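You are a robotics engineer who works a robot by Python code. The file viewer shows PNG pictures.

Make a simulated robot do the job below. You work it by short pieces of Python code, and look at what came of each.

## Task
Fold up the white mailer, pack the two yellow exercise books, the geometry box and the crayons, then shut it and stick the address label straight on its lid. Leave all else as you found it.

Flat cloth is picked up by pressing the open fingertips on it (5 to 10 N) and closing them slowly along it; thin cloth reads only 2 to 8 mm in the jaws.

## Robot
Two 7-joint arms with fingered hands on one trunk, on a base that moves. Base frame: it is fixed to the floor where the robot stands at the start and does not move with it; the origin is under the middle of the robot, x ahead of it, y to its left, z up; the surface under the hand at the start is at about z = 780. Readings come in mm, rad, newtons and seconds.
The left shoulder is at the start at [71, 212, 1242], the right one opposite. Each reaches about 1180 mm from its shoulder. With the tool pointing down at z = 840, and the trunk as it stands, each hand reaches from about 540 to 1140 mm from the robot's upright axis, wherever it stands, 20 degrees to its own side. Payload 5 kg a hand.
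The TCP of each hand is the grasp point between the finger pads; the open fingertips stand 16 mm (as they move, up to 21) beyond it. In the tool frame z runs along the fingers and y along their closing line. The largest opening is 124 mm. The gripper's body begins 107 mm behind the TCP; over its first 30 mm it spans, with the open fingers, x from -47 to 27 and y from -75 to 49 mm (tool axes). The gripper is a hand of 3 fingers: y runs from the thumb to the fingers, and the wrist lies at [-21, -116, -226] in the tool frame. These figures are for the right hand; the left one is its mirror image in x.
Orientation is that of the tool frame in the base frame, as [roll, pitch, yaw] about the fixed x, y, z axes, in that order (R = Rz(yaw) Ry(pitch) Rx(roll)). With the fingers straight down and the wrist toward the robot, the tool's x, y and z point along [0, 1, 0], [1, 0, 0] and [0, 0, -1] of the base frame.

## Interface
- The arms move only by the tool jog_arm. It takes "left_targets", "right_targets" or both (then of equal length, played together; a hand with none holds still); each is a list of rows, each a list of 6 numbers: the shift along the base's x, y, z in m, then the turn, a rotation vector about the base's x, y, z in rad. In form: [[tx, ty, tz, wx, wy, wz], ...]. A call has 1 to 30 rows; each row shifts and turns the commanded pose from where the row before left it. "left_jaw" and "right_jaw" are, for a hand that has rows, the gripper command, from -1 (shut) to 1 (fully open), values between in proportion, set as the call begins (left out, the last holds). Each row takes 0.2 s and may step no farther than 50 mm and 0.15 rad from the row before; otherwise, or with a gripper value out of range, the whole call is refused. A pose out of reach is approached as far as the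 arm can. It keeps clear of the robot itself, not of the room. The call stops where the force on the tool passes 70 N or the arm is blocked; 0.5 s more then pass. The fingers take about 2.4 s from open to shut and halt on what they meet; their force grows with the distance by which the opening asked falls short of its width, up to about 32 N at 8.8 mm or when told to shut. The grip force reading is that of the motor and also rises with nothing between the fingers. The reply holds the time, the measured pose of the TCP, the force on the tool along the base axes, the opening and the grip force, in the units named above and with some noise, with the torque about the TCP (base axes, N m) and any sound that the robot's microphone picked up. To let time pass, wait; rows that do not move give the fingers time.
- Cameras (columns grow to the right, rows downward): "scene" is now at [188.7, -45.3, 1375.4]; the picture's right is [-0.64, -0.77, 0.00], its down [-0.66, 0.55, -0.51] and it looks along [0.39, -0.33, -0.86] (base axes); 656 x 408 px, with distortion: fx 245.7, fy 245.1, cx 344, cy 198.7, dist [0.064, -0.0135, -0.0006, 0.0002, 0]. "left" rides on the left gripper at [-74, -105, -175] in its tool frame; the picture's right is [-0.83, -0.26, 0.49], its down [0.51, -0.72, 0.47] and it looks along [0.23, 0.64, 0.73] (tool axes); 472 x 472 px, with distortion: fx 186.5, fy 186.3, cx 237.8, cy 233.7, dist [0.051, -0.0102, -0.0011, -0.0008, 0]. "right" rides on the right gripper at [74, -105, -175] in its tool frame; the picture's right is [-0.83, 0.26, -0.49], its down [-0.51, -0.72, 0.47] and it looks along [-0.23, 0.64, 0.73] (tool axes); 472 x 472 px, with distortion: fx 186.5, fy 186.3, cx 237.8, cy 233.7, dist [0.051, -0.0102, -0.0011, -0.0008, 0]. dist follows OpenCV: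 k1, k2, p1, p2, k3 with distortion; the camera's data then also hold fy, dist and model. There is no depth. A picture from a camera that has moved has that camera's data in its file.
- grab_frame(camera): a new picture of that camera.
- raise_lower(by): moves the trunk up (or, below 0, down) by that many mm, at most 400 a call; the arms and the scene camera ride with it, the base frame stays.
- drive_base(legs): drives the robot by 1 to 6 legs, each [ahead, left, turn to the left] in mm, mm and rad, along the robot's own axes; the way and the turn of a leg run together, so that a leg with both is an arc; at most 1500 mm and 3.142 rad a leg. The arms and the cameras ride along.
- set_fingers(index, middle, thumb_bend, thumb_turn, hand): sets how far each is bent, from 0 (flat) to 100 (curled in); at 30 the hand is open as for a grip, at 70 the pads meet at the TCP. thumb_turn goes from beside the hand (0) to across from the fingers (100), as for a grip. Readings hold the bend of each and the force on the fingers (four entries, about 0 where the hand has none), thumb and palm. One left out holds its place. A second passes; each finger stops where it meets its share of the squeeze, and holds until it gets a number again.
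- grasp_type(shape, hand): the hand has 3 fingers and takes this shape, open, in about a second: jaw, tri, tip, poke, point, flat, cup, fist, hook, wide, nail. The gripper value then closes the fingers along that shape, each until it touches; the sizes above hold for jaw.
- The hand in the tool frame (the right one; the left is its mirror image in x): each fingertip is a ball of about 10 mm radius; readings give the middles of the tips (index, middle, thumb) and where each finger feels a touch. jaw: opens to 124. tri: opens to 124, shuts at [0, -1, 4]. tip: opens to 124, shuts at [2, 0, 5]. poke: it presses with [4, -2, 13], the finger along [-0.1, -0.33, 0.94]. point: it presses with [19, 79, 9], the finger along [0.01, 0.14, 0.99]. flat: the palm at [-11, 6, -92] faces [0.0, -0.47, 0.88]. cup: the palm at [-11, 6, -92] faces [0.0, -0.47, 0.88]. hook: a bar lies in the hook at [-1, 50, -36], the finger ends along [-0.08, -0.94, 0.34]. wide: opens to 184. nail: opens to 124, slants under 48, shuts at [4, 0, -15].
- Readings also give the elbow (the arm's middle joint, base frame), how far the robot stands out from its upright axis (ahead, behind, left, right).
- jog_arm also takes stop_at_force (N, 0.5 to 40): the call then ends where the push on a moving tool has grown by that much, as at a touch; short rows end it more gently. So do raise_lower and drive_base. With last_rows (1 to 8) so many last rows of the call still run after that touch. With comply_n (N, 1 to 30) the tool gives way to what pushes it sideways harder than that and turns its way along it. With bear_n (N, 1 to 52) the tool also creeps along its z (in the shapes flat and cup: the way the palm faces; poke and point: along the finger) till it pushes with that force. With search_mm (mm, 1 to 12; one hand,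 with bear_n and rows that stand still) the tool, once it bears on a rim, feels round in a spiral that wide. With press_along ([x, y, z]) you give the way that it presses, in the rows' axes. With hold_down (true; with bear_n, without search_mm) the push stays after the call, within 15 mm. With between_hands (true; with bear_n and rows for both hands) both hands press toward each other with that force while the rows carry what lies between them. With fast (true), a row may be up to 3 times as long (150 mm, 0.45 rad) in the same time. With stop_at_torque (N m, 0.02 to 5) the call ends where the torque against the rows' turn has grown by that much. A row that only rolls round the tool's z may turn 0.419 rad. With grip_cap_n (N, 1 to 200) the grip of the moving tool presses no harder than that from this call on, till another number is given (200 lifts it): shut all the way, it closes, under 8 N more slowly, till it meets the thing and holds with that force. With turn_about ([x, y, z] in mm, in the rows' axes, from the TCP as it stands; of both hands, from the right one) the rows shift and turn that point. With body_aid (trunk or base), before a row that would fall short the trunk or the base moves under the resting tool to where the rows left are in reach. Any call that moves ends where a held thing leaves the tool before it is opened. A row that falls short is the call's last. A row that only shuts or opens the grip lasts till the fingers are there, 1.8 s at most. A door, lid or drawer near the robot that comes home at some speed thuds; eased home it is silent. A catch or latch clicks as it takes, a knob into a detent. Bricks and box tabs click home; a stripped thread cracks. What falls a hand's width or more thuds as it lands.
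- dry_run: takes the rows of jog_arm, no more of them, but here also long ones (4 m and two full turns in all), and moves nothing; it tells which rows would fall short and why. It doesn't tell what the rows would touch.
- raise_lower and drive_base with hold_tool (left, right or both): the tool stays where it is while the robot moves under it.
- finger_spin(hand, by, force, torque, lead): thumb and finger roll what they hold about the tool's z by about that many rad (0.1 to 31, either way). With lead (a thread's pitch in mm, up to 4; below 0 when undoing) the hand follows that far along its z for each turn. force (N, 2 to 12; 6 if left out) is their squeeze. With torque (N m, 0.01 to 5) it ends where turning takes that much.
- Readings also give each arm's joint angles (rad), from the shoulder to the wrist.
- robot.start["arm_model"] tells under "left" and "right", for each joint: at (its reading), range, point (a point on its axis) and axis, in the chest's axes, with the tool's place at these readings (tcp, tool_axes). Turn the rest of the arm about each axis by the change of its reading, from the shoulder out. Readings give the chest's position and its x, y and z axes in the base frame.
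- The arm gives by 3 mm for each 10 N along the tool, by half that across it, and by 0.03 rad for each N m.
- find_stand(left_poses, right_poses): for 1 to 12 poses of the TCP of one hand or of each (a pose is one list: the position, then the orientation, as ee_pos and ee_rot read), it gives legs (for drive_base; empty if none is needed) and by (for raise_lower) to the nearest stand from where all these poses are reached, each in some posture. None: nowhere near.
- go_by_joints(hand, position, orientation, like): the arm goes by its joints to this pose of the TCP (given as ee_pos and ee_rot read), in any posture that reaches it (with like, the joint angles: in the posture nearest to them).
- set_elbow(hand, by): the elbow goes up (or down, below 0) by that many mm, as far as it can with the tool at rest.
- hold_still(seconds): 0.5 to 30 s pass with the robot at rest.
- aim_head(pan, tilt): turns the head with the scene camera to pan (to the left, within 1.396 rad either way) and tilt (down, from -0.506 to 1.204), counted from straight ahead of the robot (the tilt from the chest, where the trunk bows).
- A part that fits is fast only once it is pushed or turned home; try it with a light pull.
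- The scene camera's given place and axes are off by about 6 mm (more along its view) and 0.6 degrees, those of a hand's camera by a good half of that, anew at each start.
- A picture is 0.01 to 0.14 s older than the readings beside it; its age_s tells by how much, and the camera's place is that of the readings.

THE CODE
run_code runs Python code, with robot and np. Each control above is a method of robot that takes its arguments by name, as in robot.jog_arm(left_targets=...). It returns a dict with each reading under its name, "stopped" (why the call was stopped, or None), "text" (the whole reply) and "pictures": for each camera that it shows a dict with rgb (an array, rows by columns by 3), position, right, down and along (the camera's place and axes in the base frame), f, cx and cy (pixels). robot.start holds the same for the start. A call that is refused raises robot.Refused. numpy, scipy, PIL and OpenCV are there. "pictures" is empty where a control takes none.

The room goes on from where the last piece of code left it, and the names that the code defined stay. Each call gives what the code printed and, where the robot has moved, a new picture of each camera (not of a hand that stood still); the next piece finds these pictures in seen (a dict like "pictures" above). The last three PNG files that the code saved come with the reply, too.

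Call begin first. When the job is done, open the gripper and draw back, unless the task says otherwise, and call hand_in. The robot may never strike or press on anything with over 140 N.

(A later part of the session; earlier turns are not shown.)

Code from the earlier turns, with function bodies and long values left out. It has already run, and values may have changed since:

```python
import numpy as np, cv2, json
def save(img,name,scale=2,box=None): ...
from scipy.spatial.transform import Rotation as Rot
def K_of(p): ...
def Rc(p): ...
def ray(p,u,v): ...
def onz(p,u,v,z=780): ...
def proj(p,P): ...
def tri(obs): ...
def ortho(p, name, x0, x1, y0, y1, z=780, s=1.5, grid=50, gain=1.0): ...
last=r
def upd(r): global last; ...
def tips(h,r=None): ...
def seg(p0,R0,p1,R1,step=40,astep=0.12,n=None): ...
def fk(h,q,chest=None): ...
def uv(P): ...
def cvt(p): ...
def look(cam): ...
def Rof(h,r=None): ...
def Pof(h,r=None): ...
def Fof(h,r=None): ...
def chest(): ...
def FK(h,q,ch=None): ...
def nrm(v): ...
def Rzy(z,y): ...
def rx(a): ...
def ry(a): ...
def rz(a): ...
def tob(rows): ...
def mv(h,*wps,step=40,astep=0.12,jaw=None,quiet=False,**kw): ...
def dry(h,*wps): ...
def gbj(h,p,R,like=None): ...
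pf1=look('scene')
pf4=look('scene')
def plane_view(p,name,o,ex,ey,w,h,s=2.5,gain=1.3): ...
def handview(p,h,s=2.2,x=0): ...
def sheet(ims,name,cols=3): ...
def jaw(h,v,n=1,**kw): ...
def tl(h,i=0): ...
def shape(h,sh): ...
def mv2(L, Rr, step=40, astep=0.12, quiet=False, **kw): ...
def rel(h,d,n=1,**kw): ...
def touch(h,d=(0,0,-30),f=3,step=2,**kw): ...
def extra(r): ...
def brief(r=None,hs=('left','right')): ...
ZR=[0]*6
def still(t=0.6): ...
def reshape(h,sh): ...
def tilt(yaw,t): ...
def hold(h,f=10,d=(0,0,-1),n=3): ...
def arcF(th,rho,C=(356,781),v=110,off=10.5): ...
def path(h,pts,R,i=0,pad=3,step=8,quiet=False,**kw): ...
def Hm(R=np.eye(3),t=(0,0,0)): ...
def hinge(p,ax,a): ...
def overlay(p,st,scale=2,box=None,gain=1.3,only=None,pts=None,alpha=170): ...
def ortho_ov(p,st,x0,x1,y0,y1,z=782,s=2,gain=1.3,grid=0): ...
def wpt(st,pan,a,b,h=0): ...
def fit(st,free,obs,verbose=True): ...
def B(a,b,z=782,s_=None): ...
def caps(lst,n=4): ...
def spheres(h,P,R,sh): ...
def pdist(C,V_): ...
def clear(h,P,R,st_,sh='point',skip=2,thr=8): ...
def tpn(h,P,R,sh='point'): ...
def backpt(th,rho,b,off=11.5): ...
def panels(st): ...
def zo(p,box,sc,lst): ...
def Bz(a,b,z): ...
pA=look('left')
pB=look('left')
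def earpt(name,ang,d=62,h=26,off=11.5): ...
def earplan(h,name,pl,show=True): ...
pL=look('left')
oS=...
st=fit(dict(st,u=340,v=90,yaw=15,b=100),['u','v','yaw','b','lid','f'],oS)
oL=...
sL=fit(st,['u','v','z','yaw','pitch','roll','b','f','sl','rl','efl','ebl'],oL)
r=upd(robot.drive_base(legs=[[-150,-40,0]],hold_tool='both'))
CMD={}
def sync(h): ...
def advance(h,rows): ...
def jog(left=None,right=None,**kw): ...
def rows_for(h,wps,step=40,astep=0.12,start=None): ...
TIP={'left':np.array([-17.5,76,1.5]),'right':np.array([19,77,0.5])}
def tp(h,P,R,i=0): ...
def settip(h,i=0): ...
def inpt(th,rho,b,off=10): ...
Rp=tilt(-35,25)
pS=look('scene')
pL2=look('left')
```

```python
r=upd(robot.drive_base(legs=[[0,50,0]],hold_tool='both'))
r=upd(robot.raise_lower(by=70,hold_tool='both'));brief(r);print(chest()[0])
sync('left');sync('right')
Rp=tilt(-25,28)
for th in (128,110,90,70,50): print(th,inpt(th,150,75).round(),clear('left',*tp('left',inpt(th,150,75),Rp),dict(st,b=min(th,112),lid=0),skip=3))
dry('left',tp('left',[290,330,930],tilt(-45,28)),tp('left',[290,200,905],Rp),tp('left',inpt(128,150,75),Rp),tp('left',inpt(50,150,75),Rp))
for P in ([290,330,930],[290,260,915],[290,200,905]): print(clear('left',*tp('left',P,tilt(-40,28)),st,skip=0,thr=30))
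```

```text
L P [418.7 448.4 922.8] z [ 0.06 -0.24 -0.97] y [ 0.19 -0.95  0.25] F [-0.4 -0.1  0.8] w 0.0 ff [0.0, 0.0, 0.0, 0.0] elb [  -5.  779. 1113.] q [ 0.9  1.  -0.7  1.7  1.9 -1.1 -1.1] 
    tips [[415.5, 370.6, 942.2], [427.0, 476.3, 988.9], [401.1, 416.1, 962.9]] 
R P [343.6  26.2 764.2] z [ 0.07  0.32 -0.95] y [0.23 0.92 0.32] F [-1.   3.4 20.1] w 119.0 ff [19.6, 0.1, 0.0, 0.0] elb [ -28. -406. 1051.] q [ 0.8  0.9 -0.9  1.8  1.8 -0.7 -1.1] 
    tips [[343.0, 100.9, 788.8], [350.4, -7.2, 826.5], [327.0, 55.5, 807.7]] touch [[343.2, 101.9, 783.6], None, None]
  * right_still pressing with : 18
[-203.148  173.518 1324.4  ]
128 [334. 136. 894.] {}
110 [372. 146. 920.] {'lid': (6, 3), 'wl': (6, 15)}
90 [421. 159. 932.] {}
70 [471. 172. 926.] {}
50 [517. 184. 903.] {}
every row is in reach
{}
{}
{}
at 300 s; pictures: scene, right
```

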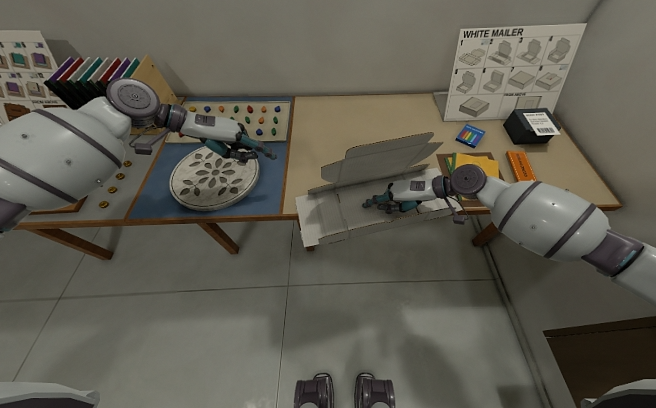

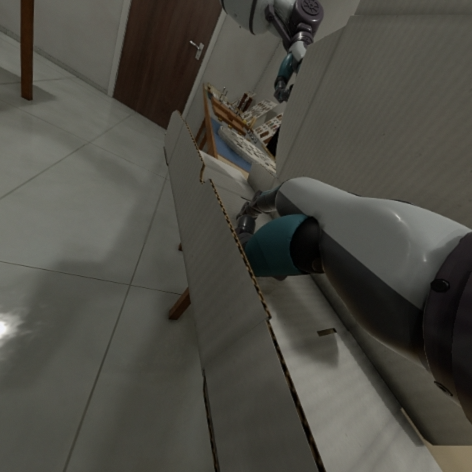

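```python
r=upd(robot.aim_head(pan=0,tilt=0.75))
mv('left',tp('left',[290,330,930],tilt(-45,28)),tp('left',[290,200,905],Rp),tp('left',inpt(126,150,75),Rp),quiet=True)
path('left',[inpt(t,150,75) for t in (115,105,95,85,75,68,62)],Rp,step=8,stop_at_force=6,pad=0)
pA=look('left')
path('left',[inpt(t,150,75) for t in (70,80,90,100,112)],Rp,step=12,quiet=True)
pS=look('scene');pL=look('left')
on=['lid','wl','b','ebl','base','t']
sheet([overlay(pS,dict(st,b=95,lid=-5),3.5,box=(270,160,470,340),only=on),overlay(pL,dict(st,b=95,lid=-5),1.5,only=on)],'a.png')
```

```text
L P [437.  221.9 882.1] z [ 0.42 -0.2  -0.88] y [ 0.8  -0.37  0.47] F [ 0.1 -0.1  0.7] w 119.1 ff [0.3, 0.0, 0.0, 0.0] elb [-74. 598. 909.] q [ 0.5  0.5 -0.5  2.1  0.2 -0.8  0.4] 
    tips [[489.5, 177.6, 917.4], [406.5, 251.8, 940.3], [443.7, 193.2, 927.8]] 
  * right_still pressing with : 18
at 315 s; pictures: scene, right, left, a.png
```

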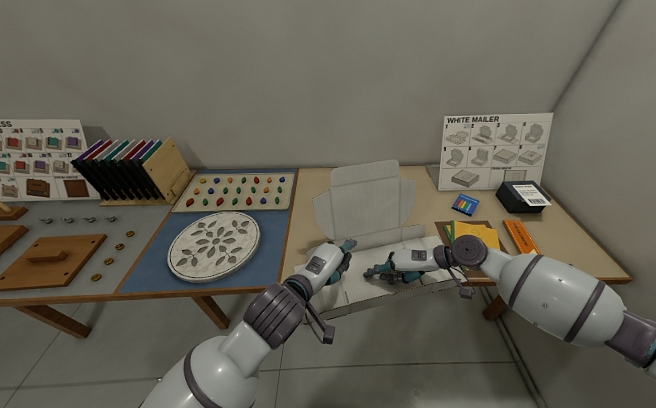

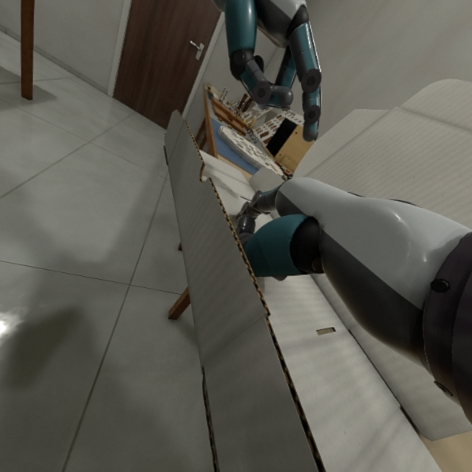

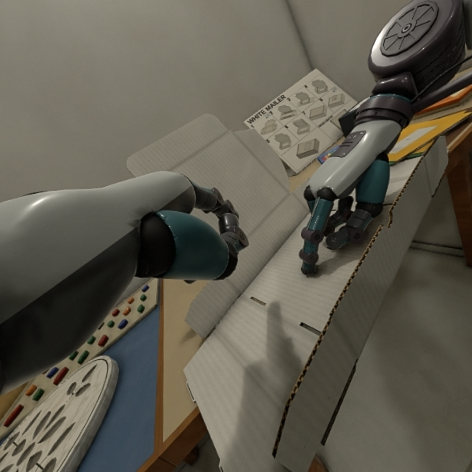

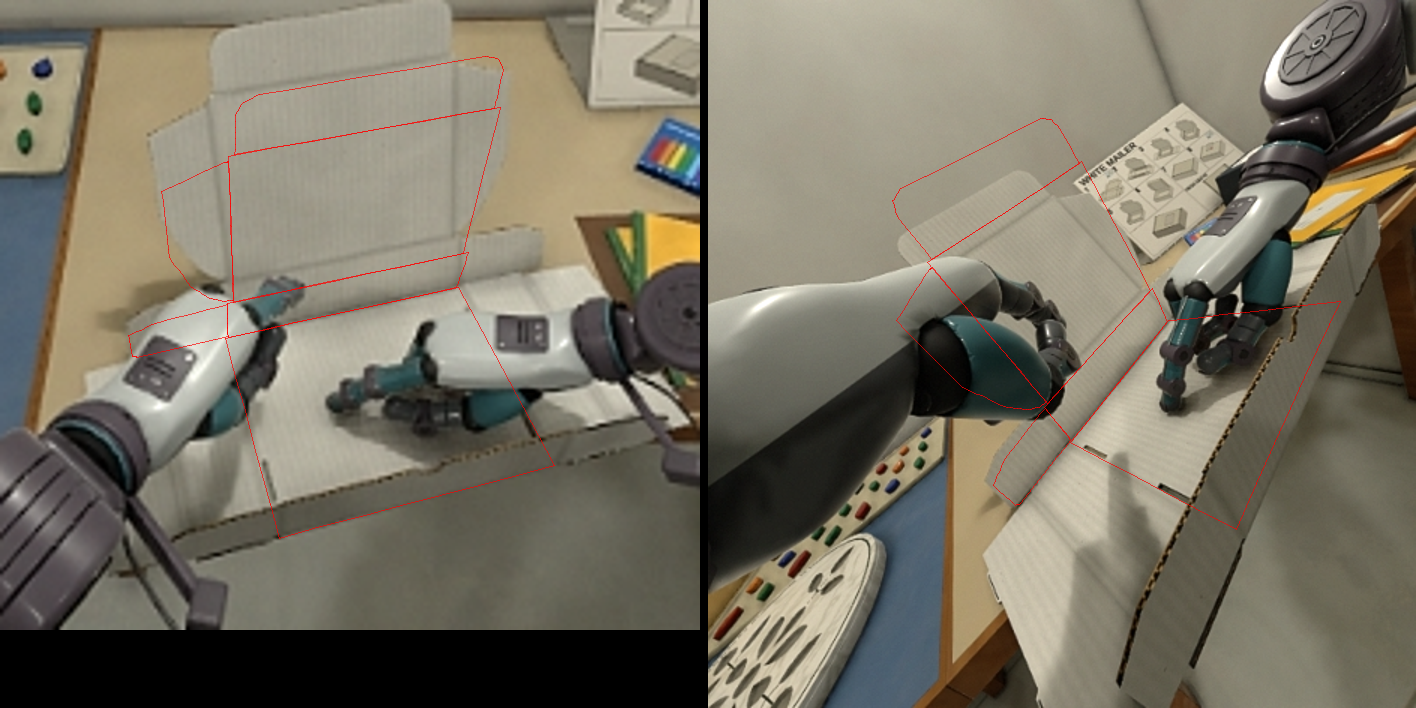

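```python
oS=zo(pS,(270,160),3.5,[(266,461,'base',-32,116),(273,502,'base',-68,116),(148,135,'wl',316.5,165),(213,100,'lid',341.5,112),(458,57,'lid',341.5,-112),(542,230,'ebr',139,-208.5),(585,267,'rr',89,-250),(87,378,'rl',89,250),(467,240,'b',156.5,-113),(459,288,'base',95,-120),(277,538,'base',-95,120),(552,465,'base',-95,-120)])
oL=[(pL,(x-708)/1.5,y/1.5,*r_) for x,y,*r_ in [(1084,447,'base',68,116),(1106,457,'base',32,116),(1159,486,'base',-32,116),(1189,502,'base',-68,116),(986,479,'ebl',139,208.5),(983,555,'rl',89,250),(1054,196,'lid',341.5,-112),(1094,192,'wr',316.5,-165)]]
st=fit(dict(st,b=80,lid=-10),['u','v','yaw','b','lid'],oS+oL)
sheet([overlay(pS,st,3.5,box=(270,140,470,340),only=on),overlay(pL,st,1.5,only=on)],'a.png')
```

```text
{'u': 358.1, 'v': 66.4, 'yaw': 14.2, 'b': 75.0, 'lid': -0.5} res [-1.3 -0.  -0.1  0.1  0.1  2.1 -1.3  1.4  1.   1.7  0.3  1.4 -1.6  0.   0.2 -1.4 -3.7 -0.5 -0.3 -0.2 -0.1 -0.3  0.3  0.3  0.2 -0.2 -0.9  0.1 -2.9 -2.   4.2  1.4  1.7  0.7  4.3 -4.4  1.4  0.5 -2.4
  1.3]
at 315 s; pictures: a.png
```

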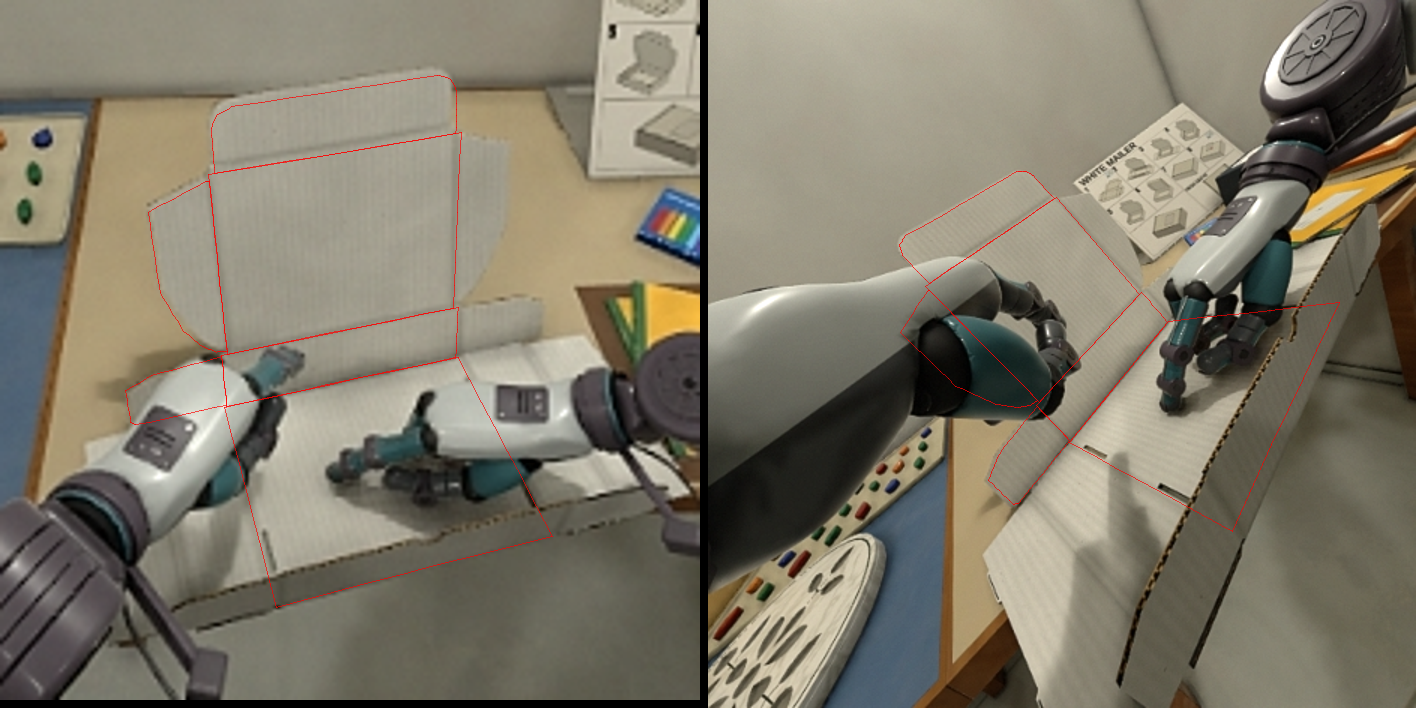

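```python
mv('left',tp('left',[330,260,960],tilt(-25,25)),quiet=True)
sync('right');R_=Rof('right');P_=Pof('right')
mv('right',(P_+[0,0,15],R_),(P_+[20,-20,90],R_),(P_+[60,-150,170],tilt(60,10)),step=20)
shape('left','jaw');jaw('left',-0.3);jaw('left',-0.3,4);sync('left');sync('right')
print(last['left_fingertips'],last['left_grip_width'])
Rg=tilt(st['yaw'],0)
dry('left',(B(-96,50,900),Rg),(B(-96,50,822),Rg),([330,180,822],tilt(2,0)))
pS=look('scene');overlay(pS,st,3.5,box=(270,140,490,340)).save('a.png')
```

```text
R P [ 407.9 -125.3  923.7] z [ 0.07  0.11 -0.99] y [0.49 0.86 0.13] F [-0.1 -0.4 -0.1] w 0.0 ff [0.0, 0.0, 0.0, 0.0] elb [ -37. -468. 1169.] q [ 1.   1.2 -0.9  1.9  1.7 -0.9 -0.7] 
    tips [[429.6, -48.6, 933.7], [411.4, -147.5, 991.1], [403.6, -85.3, 961.1]] 
  * the right forearm leant on something, up to 20 N : 
[[-7.6, 31.4, 4.1], [16.3, 31.0, 4.8], [0.4, -32.6, 4.2]] 43.5
every row is in reach
at 325 s; pictures: scene, right, left, a.png
```

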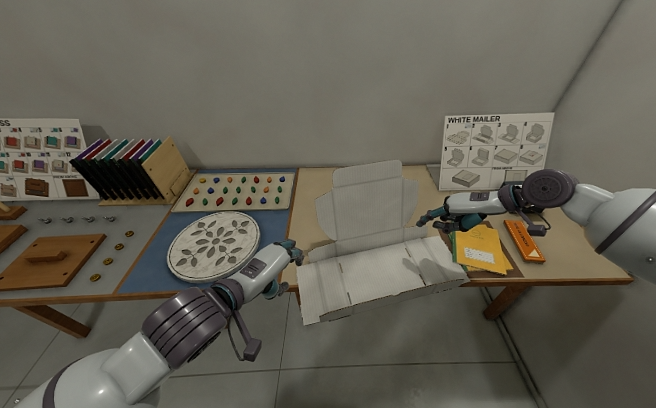

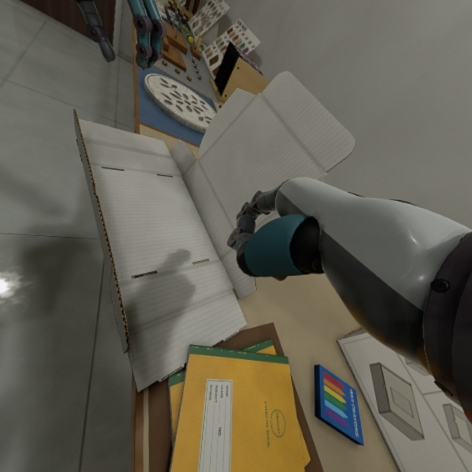

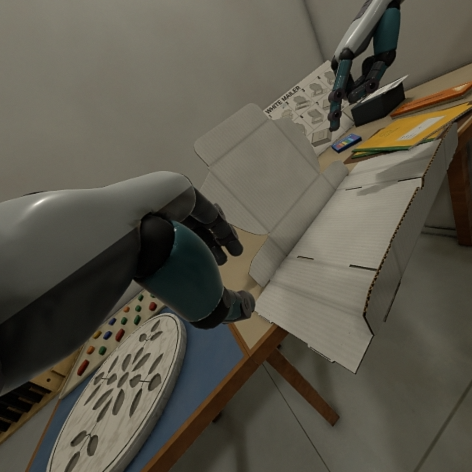

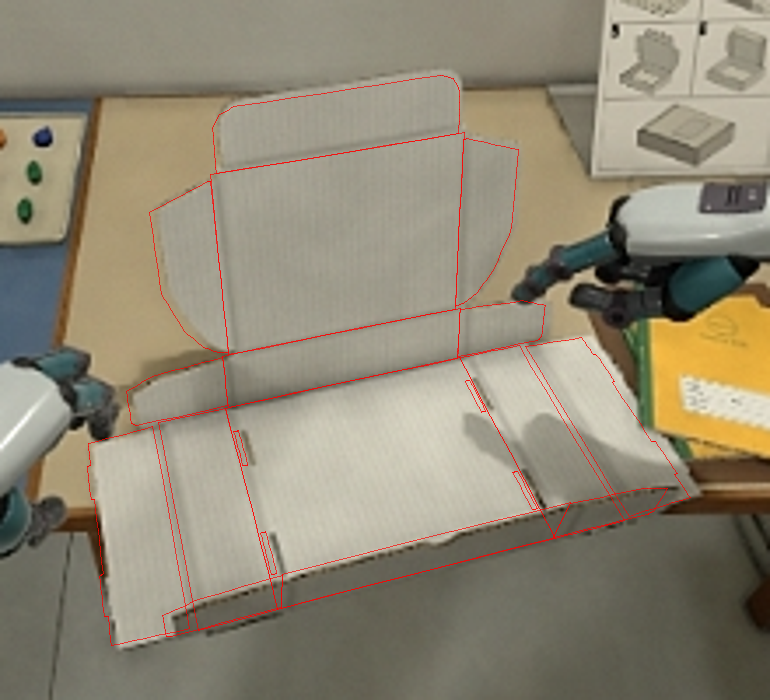

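```python
r=upd(robot.drive_base(legs=[[0,115,0]],hold_tool='both'));brief(r);sync('left');sync('right');print(chest()[0])
r=upd(robot.aim_head(pan=-1.39,tilt=0.25));pf5=look('scene')
r=upd(robot.aim_head(pan=-0.15,tilt=0.75))
im=overlay(pf5,None,2,pts=np.array([[-192.7,-536.4,1156.6]]));im.save('a.png')
pR=look('right');save(pR['rgb'],'b.png',3,(40,50,370,400))
```

```text
STOPPED: stopped in leg 1: the robot was blocked (no touch is felt); the commanded pose is now the measured one
L P [273.2 308.8 925.7] z [ 0.38 -0.18 -0.91] y [ 0.82 -0.38  0.42] F [-0.  -1.  -0.8] w 43.6 ff [0.1, 0.1, 0.1, 0.0] elb [-203.  710.  966.] q [ 0.2  0.8 -0.3  2.5  0.2 -0.9  0.5] 
    tips [[297.3, 289.2, 935.2], [307.4, 310.9, 934.4], [248.1, 320.8, 908.1]] 
R P [ 404.5 -123.8  923.8] z [ 0.06  0.1  -0.99] y [0.49 0.86 0.12] F [ 0.3  0.1 -1. ] w 0.0 ff [0.0, 0.1, 0.1, 0.0] elb [ -37. -469. 1175.] q [ 1.   1.2 -0.9  1.9  1.7 -0.8 -0.7] 
    tips [[426.2, -48.0, 933.2], [408.3, -145.8, 991.3], [400.3, -83.7, 961.1]] 
  * the right forearm leant on something, up to 40 N : 
[-200.641  177.08  1325.1  ]
at 332 s; pictures: scene, a.png, b.png
```

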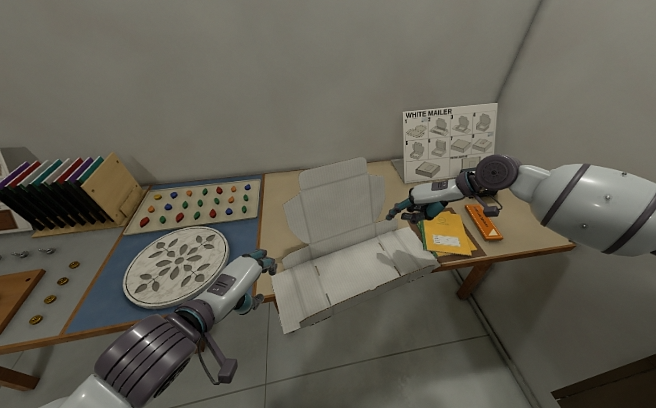

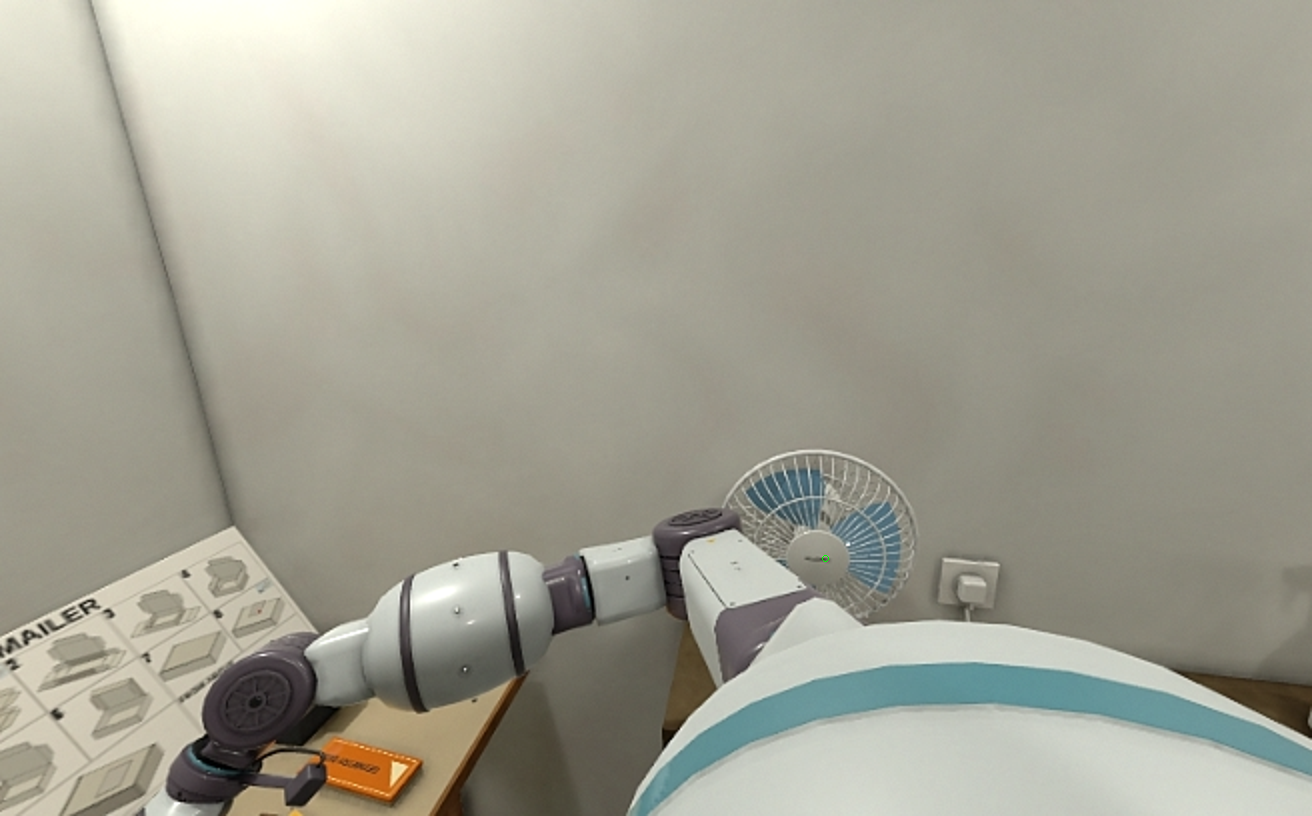

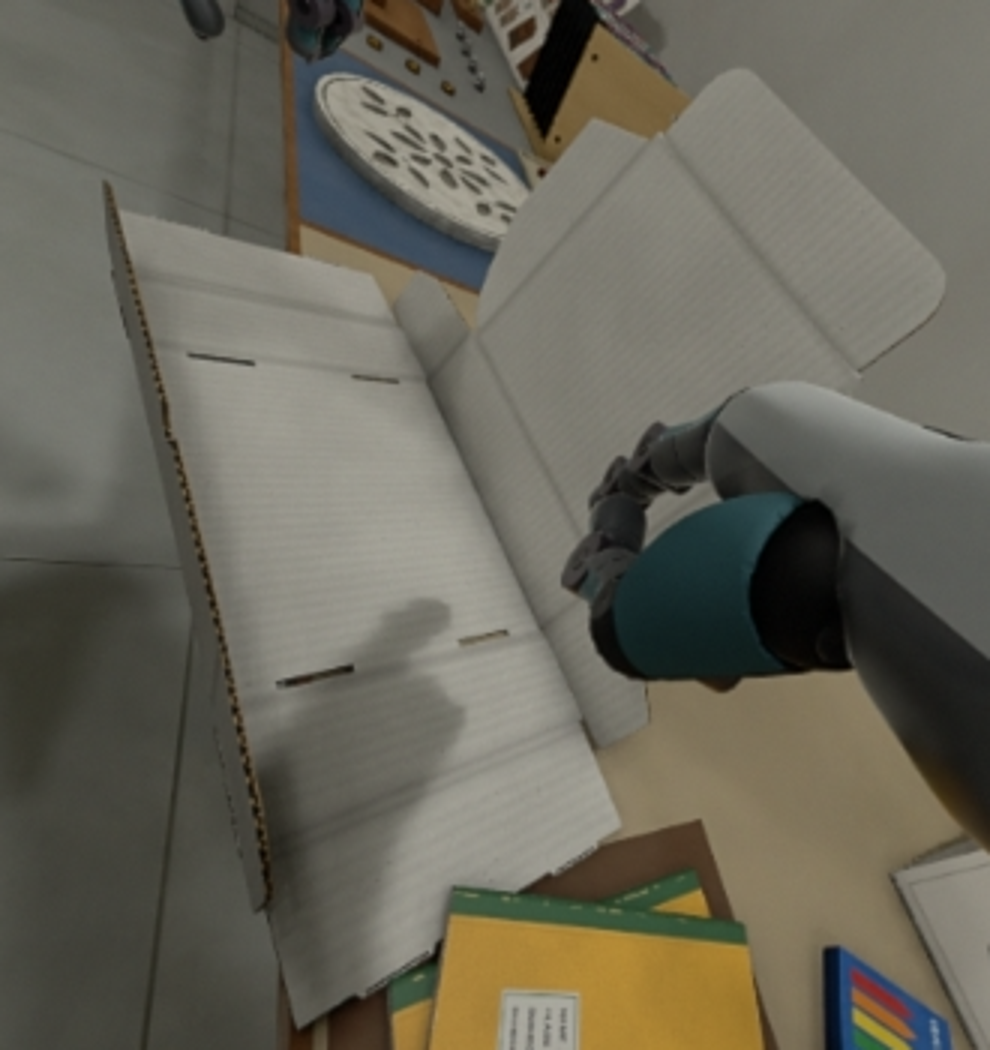

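```python
r=upd(robot.drive_base(legs=[[0,115,0]]));brief(r);sync('left');sync('right');print(chest()[0])
oR=zo(pR,(40,50),3,[(188,356,'base',-68,116),(254,363,'base',-32,116),(353,377,'base',32,116),(398,381,'base',68,116),(278,684,'base',-68,-116),(353,668,'base',-32,-116),(459,642,'base',32,-116),(509,633,'base',68,-116),(299,1029,'rr',-89,-250),(621,827,'rr',89,-250),(374,274,'rl',89,250),(107,181,'efl',-139,208.5),(270,897,'efr',-139,-208.5),(176,440,'f',-156.5,-11),(480,332,'b',156.5,113),(665,133,'lid',341.5,112),(596,119,'wl',316.5,165),(860,376,'lid',341.5,-112)])
st=fit(st,['u','v','yaw','b','lid','f','efr','efl'],oR)
```

```text
L P [273.2 421.2 927. ] z [ 0.38 -0.18 -0.91] y [ 0.82 -0.38  0.42] F [-0.4 -0.3  0. ] w 43.6 ff [0.0, 0.0, 0.1, 0.0] elb [-203.  825.  969.] q [ 0.2  0.8 -0.3  2.5  0.2 -0.9  0.5] 
    tips [[297.4, 401.6, 936.6], [307.4, 423.3, 935.8], [248.2, 433.3, 909.4]] 
R P [406.1 -11.8 924.3] z [ 0.07  0.1  -0.99] y [0.5  0.86 0.12] F [ 0.3  0.  -0.6] w 0.0 ff [0.0, 0.0, 0.1, 0.0] elb [ -36. -356. 1175.] q [ 1.   1.2 -0.9  1.9  1.7 -0.8 -0.7] 
    tips [[428.0, 63.9, 933.7], [409.6, -33.8, 991.8], [401.9, 28.4, 961.6]] 
  * the right forearm leant on something, up to 14 N : 
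[-202.008  290.351 1325.4  ]
{'u': 354.2, 'v': 59.7, 'yaw': 14.4, 'b': 71.3, 'lid': 0.5, 'f': 89.4, 'efr': -0.4, 'efl': 1.2} res [ 0.  -0.1  0.1  0.3 -0.3 -0.3  0.1  0.3  0.2  0.8  0.3  0.2  0.4  0.7 -0.2 -0.1 -1.3 -2.3  0.1 -2.  -0.3  1.  -0.1  0.4 -0.  -0.1 -0.  -0.1 -0.6  1.4 -2.1 -0.2 -0.2  0.2  0.9  1.6]
at 334 s; pictures: scene, right, left
```

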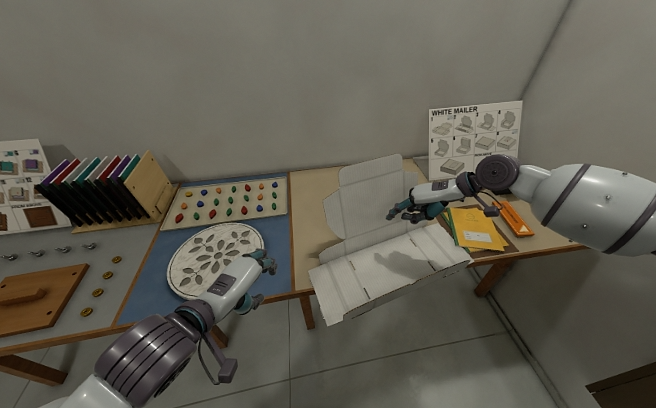

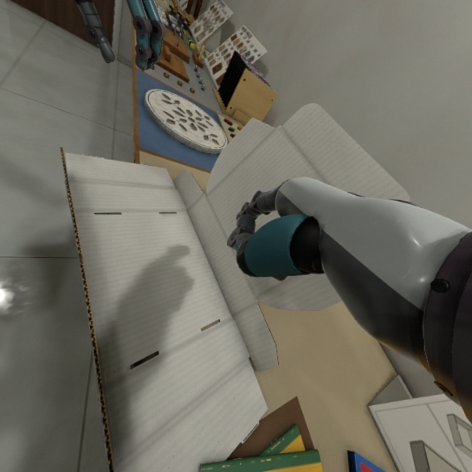

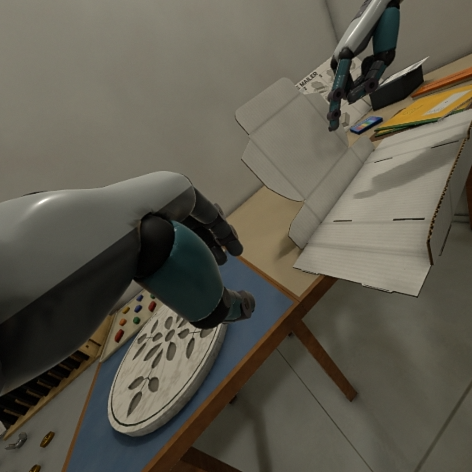

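```python
mv('right',([420,-190,960],tilt(60,10)))
Rg=tilt(st['yaw'],0)
w=[([275,330,935],tilt(-10,12)),(B(-96,60,900),Rg),(B(-96,60,822),Rg)]
dry('left',*w,([330,230,822],tilt(2,0)))
```

```text
R P [ 418.1 -190.   958.7] z [ 0.08  0.15 -0.99] y [0.49 0.86 0.17] F [ 0.5 -0.1  0.3] w 0.0 ff [0.1, 0.0, 0.0, 0.0] elb [ -76. -379. 1212.] q [ 0.9  1.3 -0.7  1.6  2.1 -1.  -1.1] 
    tips [[439.5, -114.8, 972.0], [420.6, -215.1, 1025.1], [413.1, -151.7, 997.7]] 
every row is in reach
at 335 s; pictures: scene, right
```

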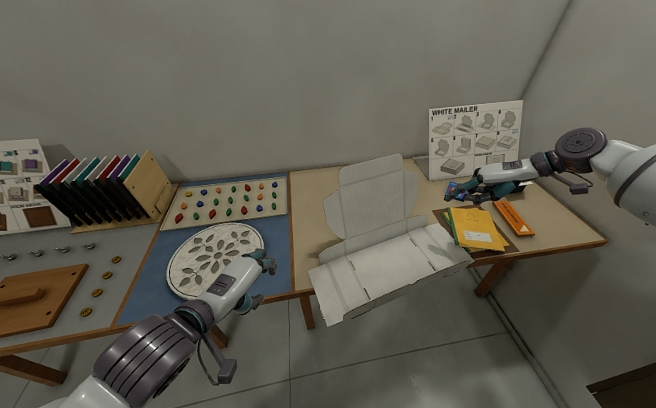

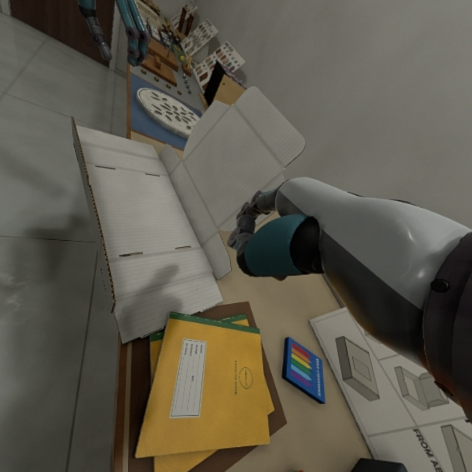

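```python
mv('left',*w[:2],quiet=True)
mv('left',(B(-96,60,826),Rg),step=8,stop_at_force=4)
r=jog(left=[ZR]*8,left_jaw=-1,grip_cap_n=8);r=still(0.5);brief(r,('left',));print(r['left_grasp_force'])
sheet([overlay(look('left'),st,1.5,only=['f','base']),overlay(look('right'),st,1.5,only=['f','base'])],'a.png')
```

```text
L P [249.1  93.5 824.4] z [-0.  0. -1.] y [ 0.97  0.25 -0.  ] F [-0.4  0.4  0. ] w 43.6 ff [0.0, 0.1, 0.0, 0.1] elb [-11. 463. 868.] q [ 0.7 -0.  -1.1  1.9 -0.4 -1.9  1.2] 
    tips [[281.4, 94.0, 820.3], [275.0, 117.0, 819.6], [217.4, 85.7, 820.2]] 
L P [249.1  93.5 824.5] z [ 0.  0. -1.] y [0.97 0.25 0.  ] F [ 0.3 -0.1 -0.2] w 0.3 ff [3.1, 4.2, 7.3, 0.1] elb [-11. 463. 868.] q [ 0.7 -0.  -1.1  1.9 -0.4 -1.9  1.2] 
    tips [[258.3, 87.5, 820.5], [253.4, 109.9, 819.5], [239.2, 90.2, 821.3]] touch [[251.5, 85.7, 821.1], [245.0, 108.1, 819.7], [246.4, 91.8, 821.0]]
8.2
at 346 s; pictures: scene, left, a.png
```

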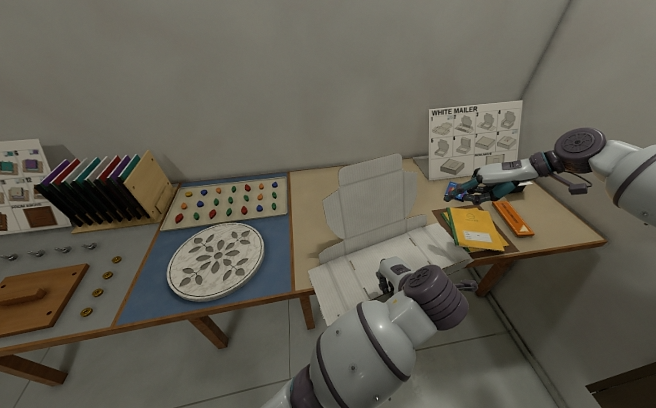

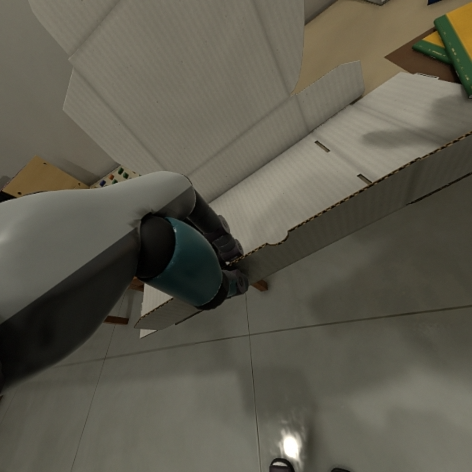

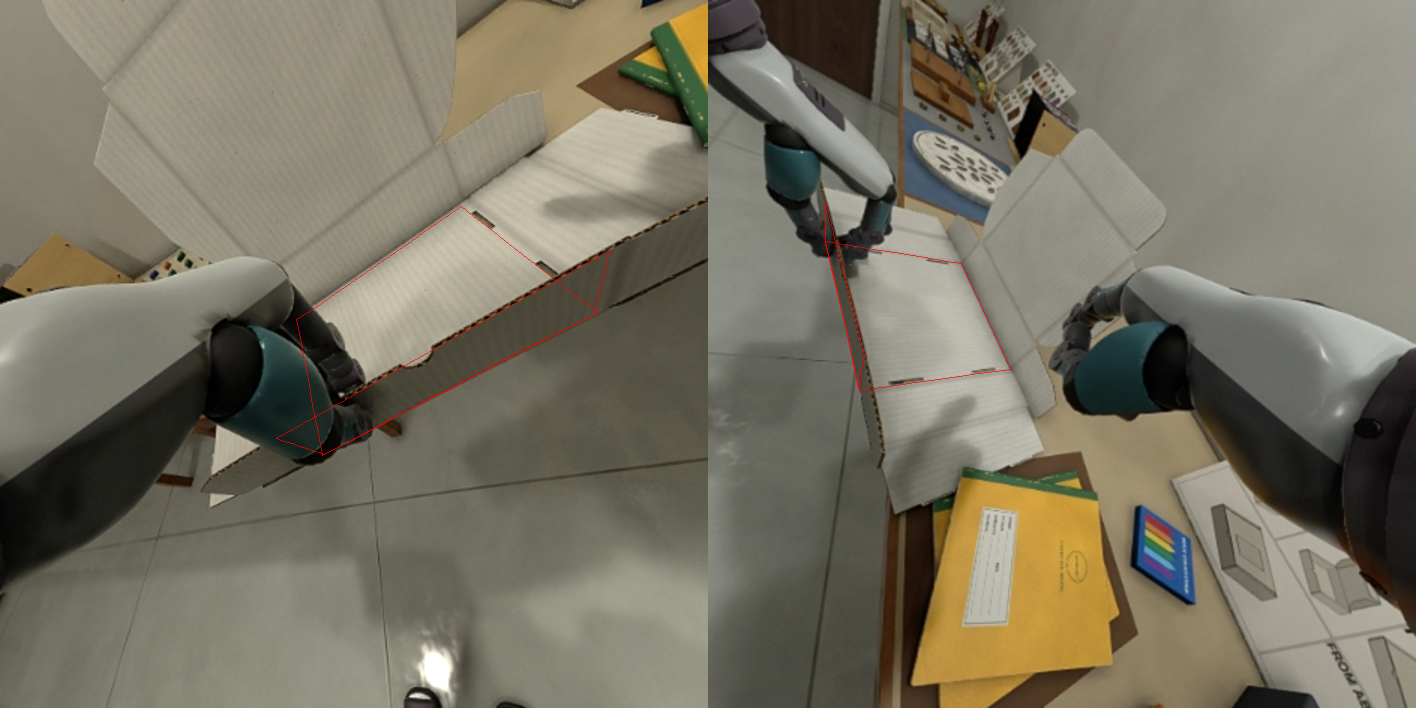

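```python
z=CMD['left'][0][2]
mv('left',([250,150,z],tilt(12,0)),([337,215,z],tilt(2,0)),step=8,astep=0.03)
jog(left=[ZR]*6,left_jaw=-0.35)
mv('left',([337,215,900],tilt(2,0)),step=15,quiet=True)
st.update(u=435,v=158,yaw=2)
pR=look('right');pL=look('left')
sheet([overlay(pL,st,1.5),overlay(pR,st,3,box=(50,60,290,296))],'a.png')
```

```text
L P [338.6 215.1 824.2] z [-0.  0. -1.] y [ 1.    0.04 -0.  ] F [0. 0. 1.] w 0.0 ff [2.9, 4.7, 7.6, 0.0] elb [ 19. 590. 891.] q [ 0.7  0.3 -0.9  2.  -0.1 -1.7  1. ] 
    tips [[346.3, 207.3, 820.1], [344.6, 230.0, 819.6], [327.8, 214.7, 819.8]] touch [[339.3, 205.7, 819.9], [337.7, 230.1, 819.4], [336.5, 215.2, 820.3]]
at 355 s; pictures: scene, left, a.png
```

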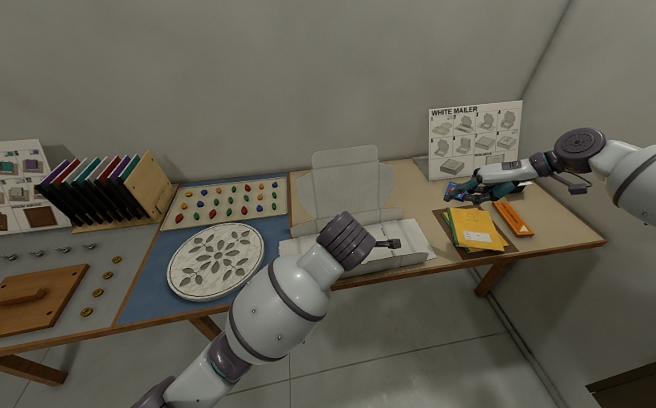

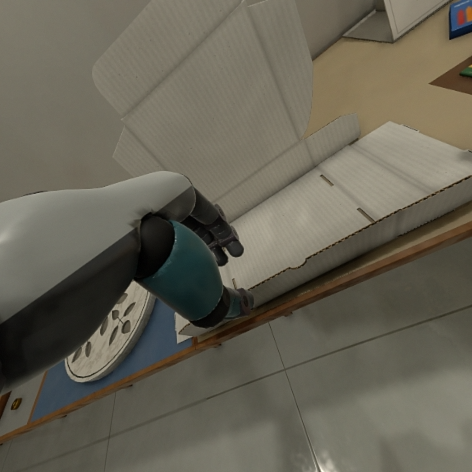

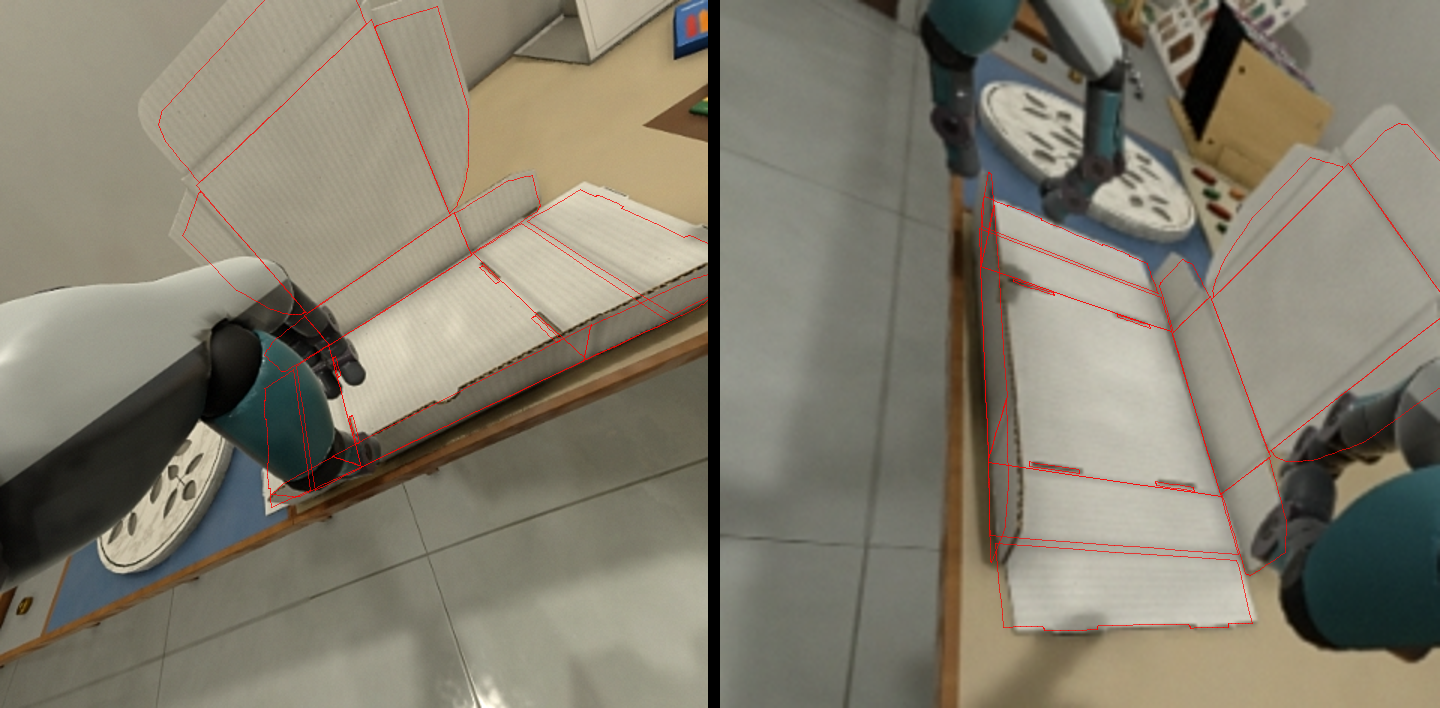

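```python
mv('left',([330,420,960],tilt(-50,15)),quiet=True)
reshape('left','point');settip('left');sync('left')
mv('right',tp('right',B(-20,-130,880),tilt(85,12)),quiet=True)
pR=look('right');pL=look('left')
save(pR['rgb'],'a.png',2.5);save(pL['rgb'],'b.png',2.5)
```

```text
left point [28.0, 100.0, 100.0, 86.0] [[-18.9, 77.7, -0.7], [14.3, -9.2, -68.9], [-22.8, 36.7, -31.5]]
at 363 s; pictures: scene, right, left, a.png, b.png
```

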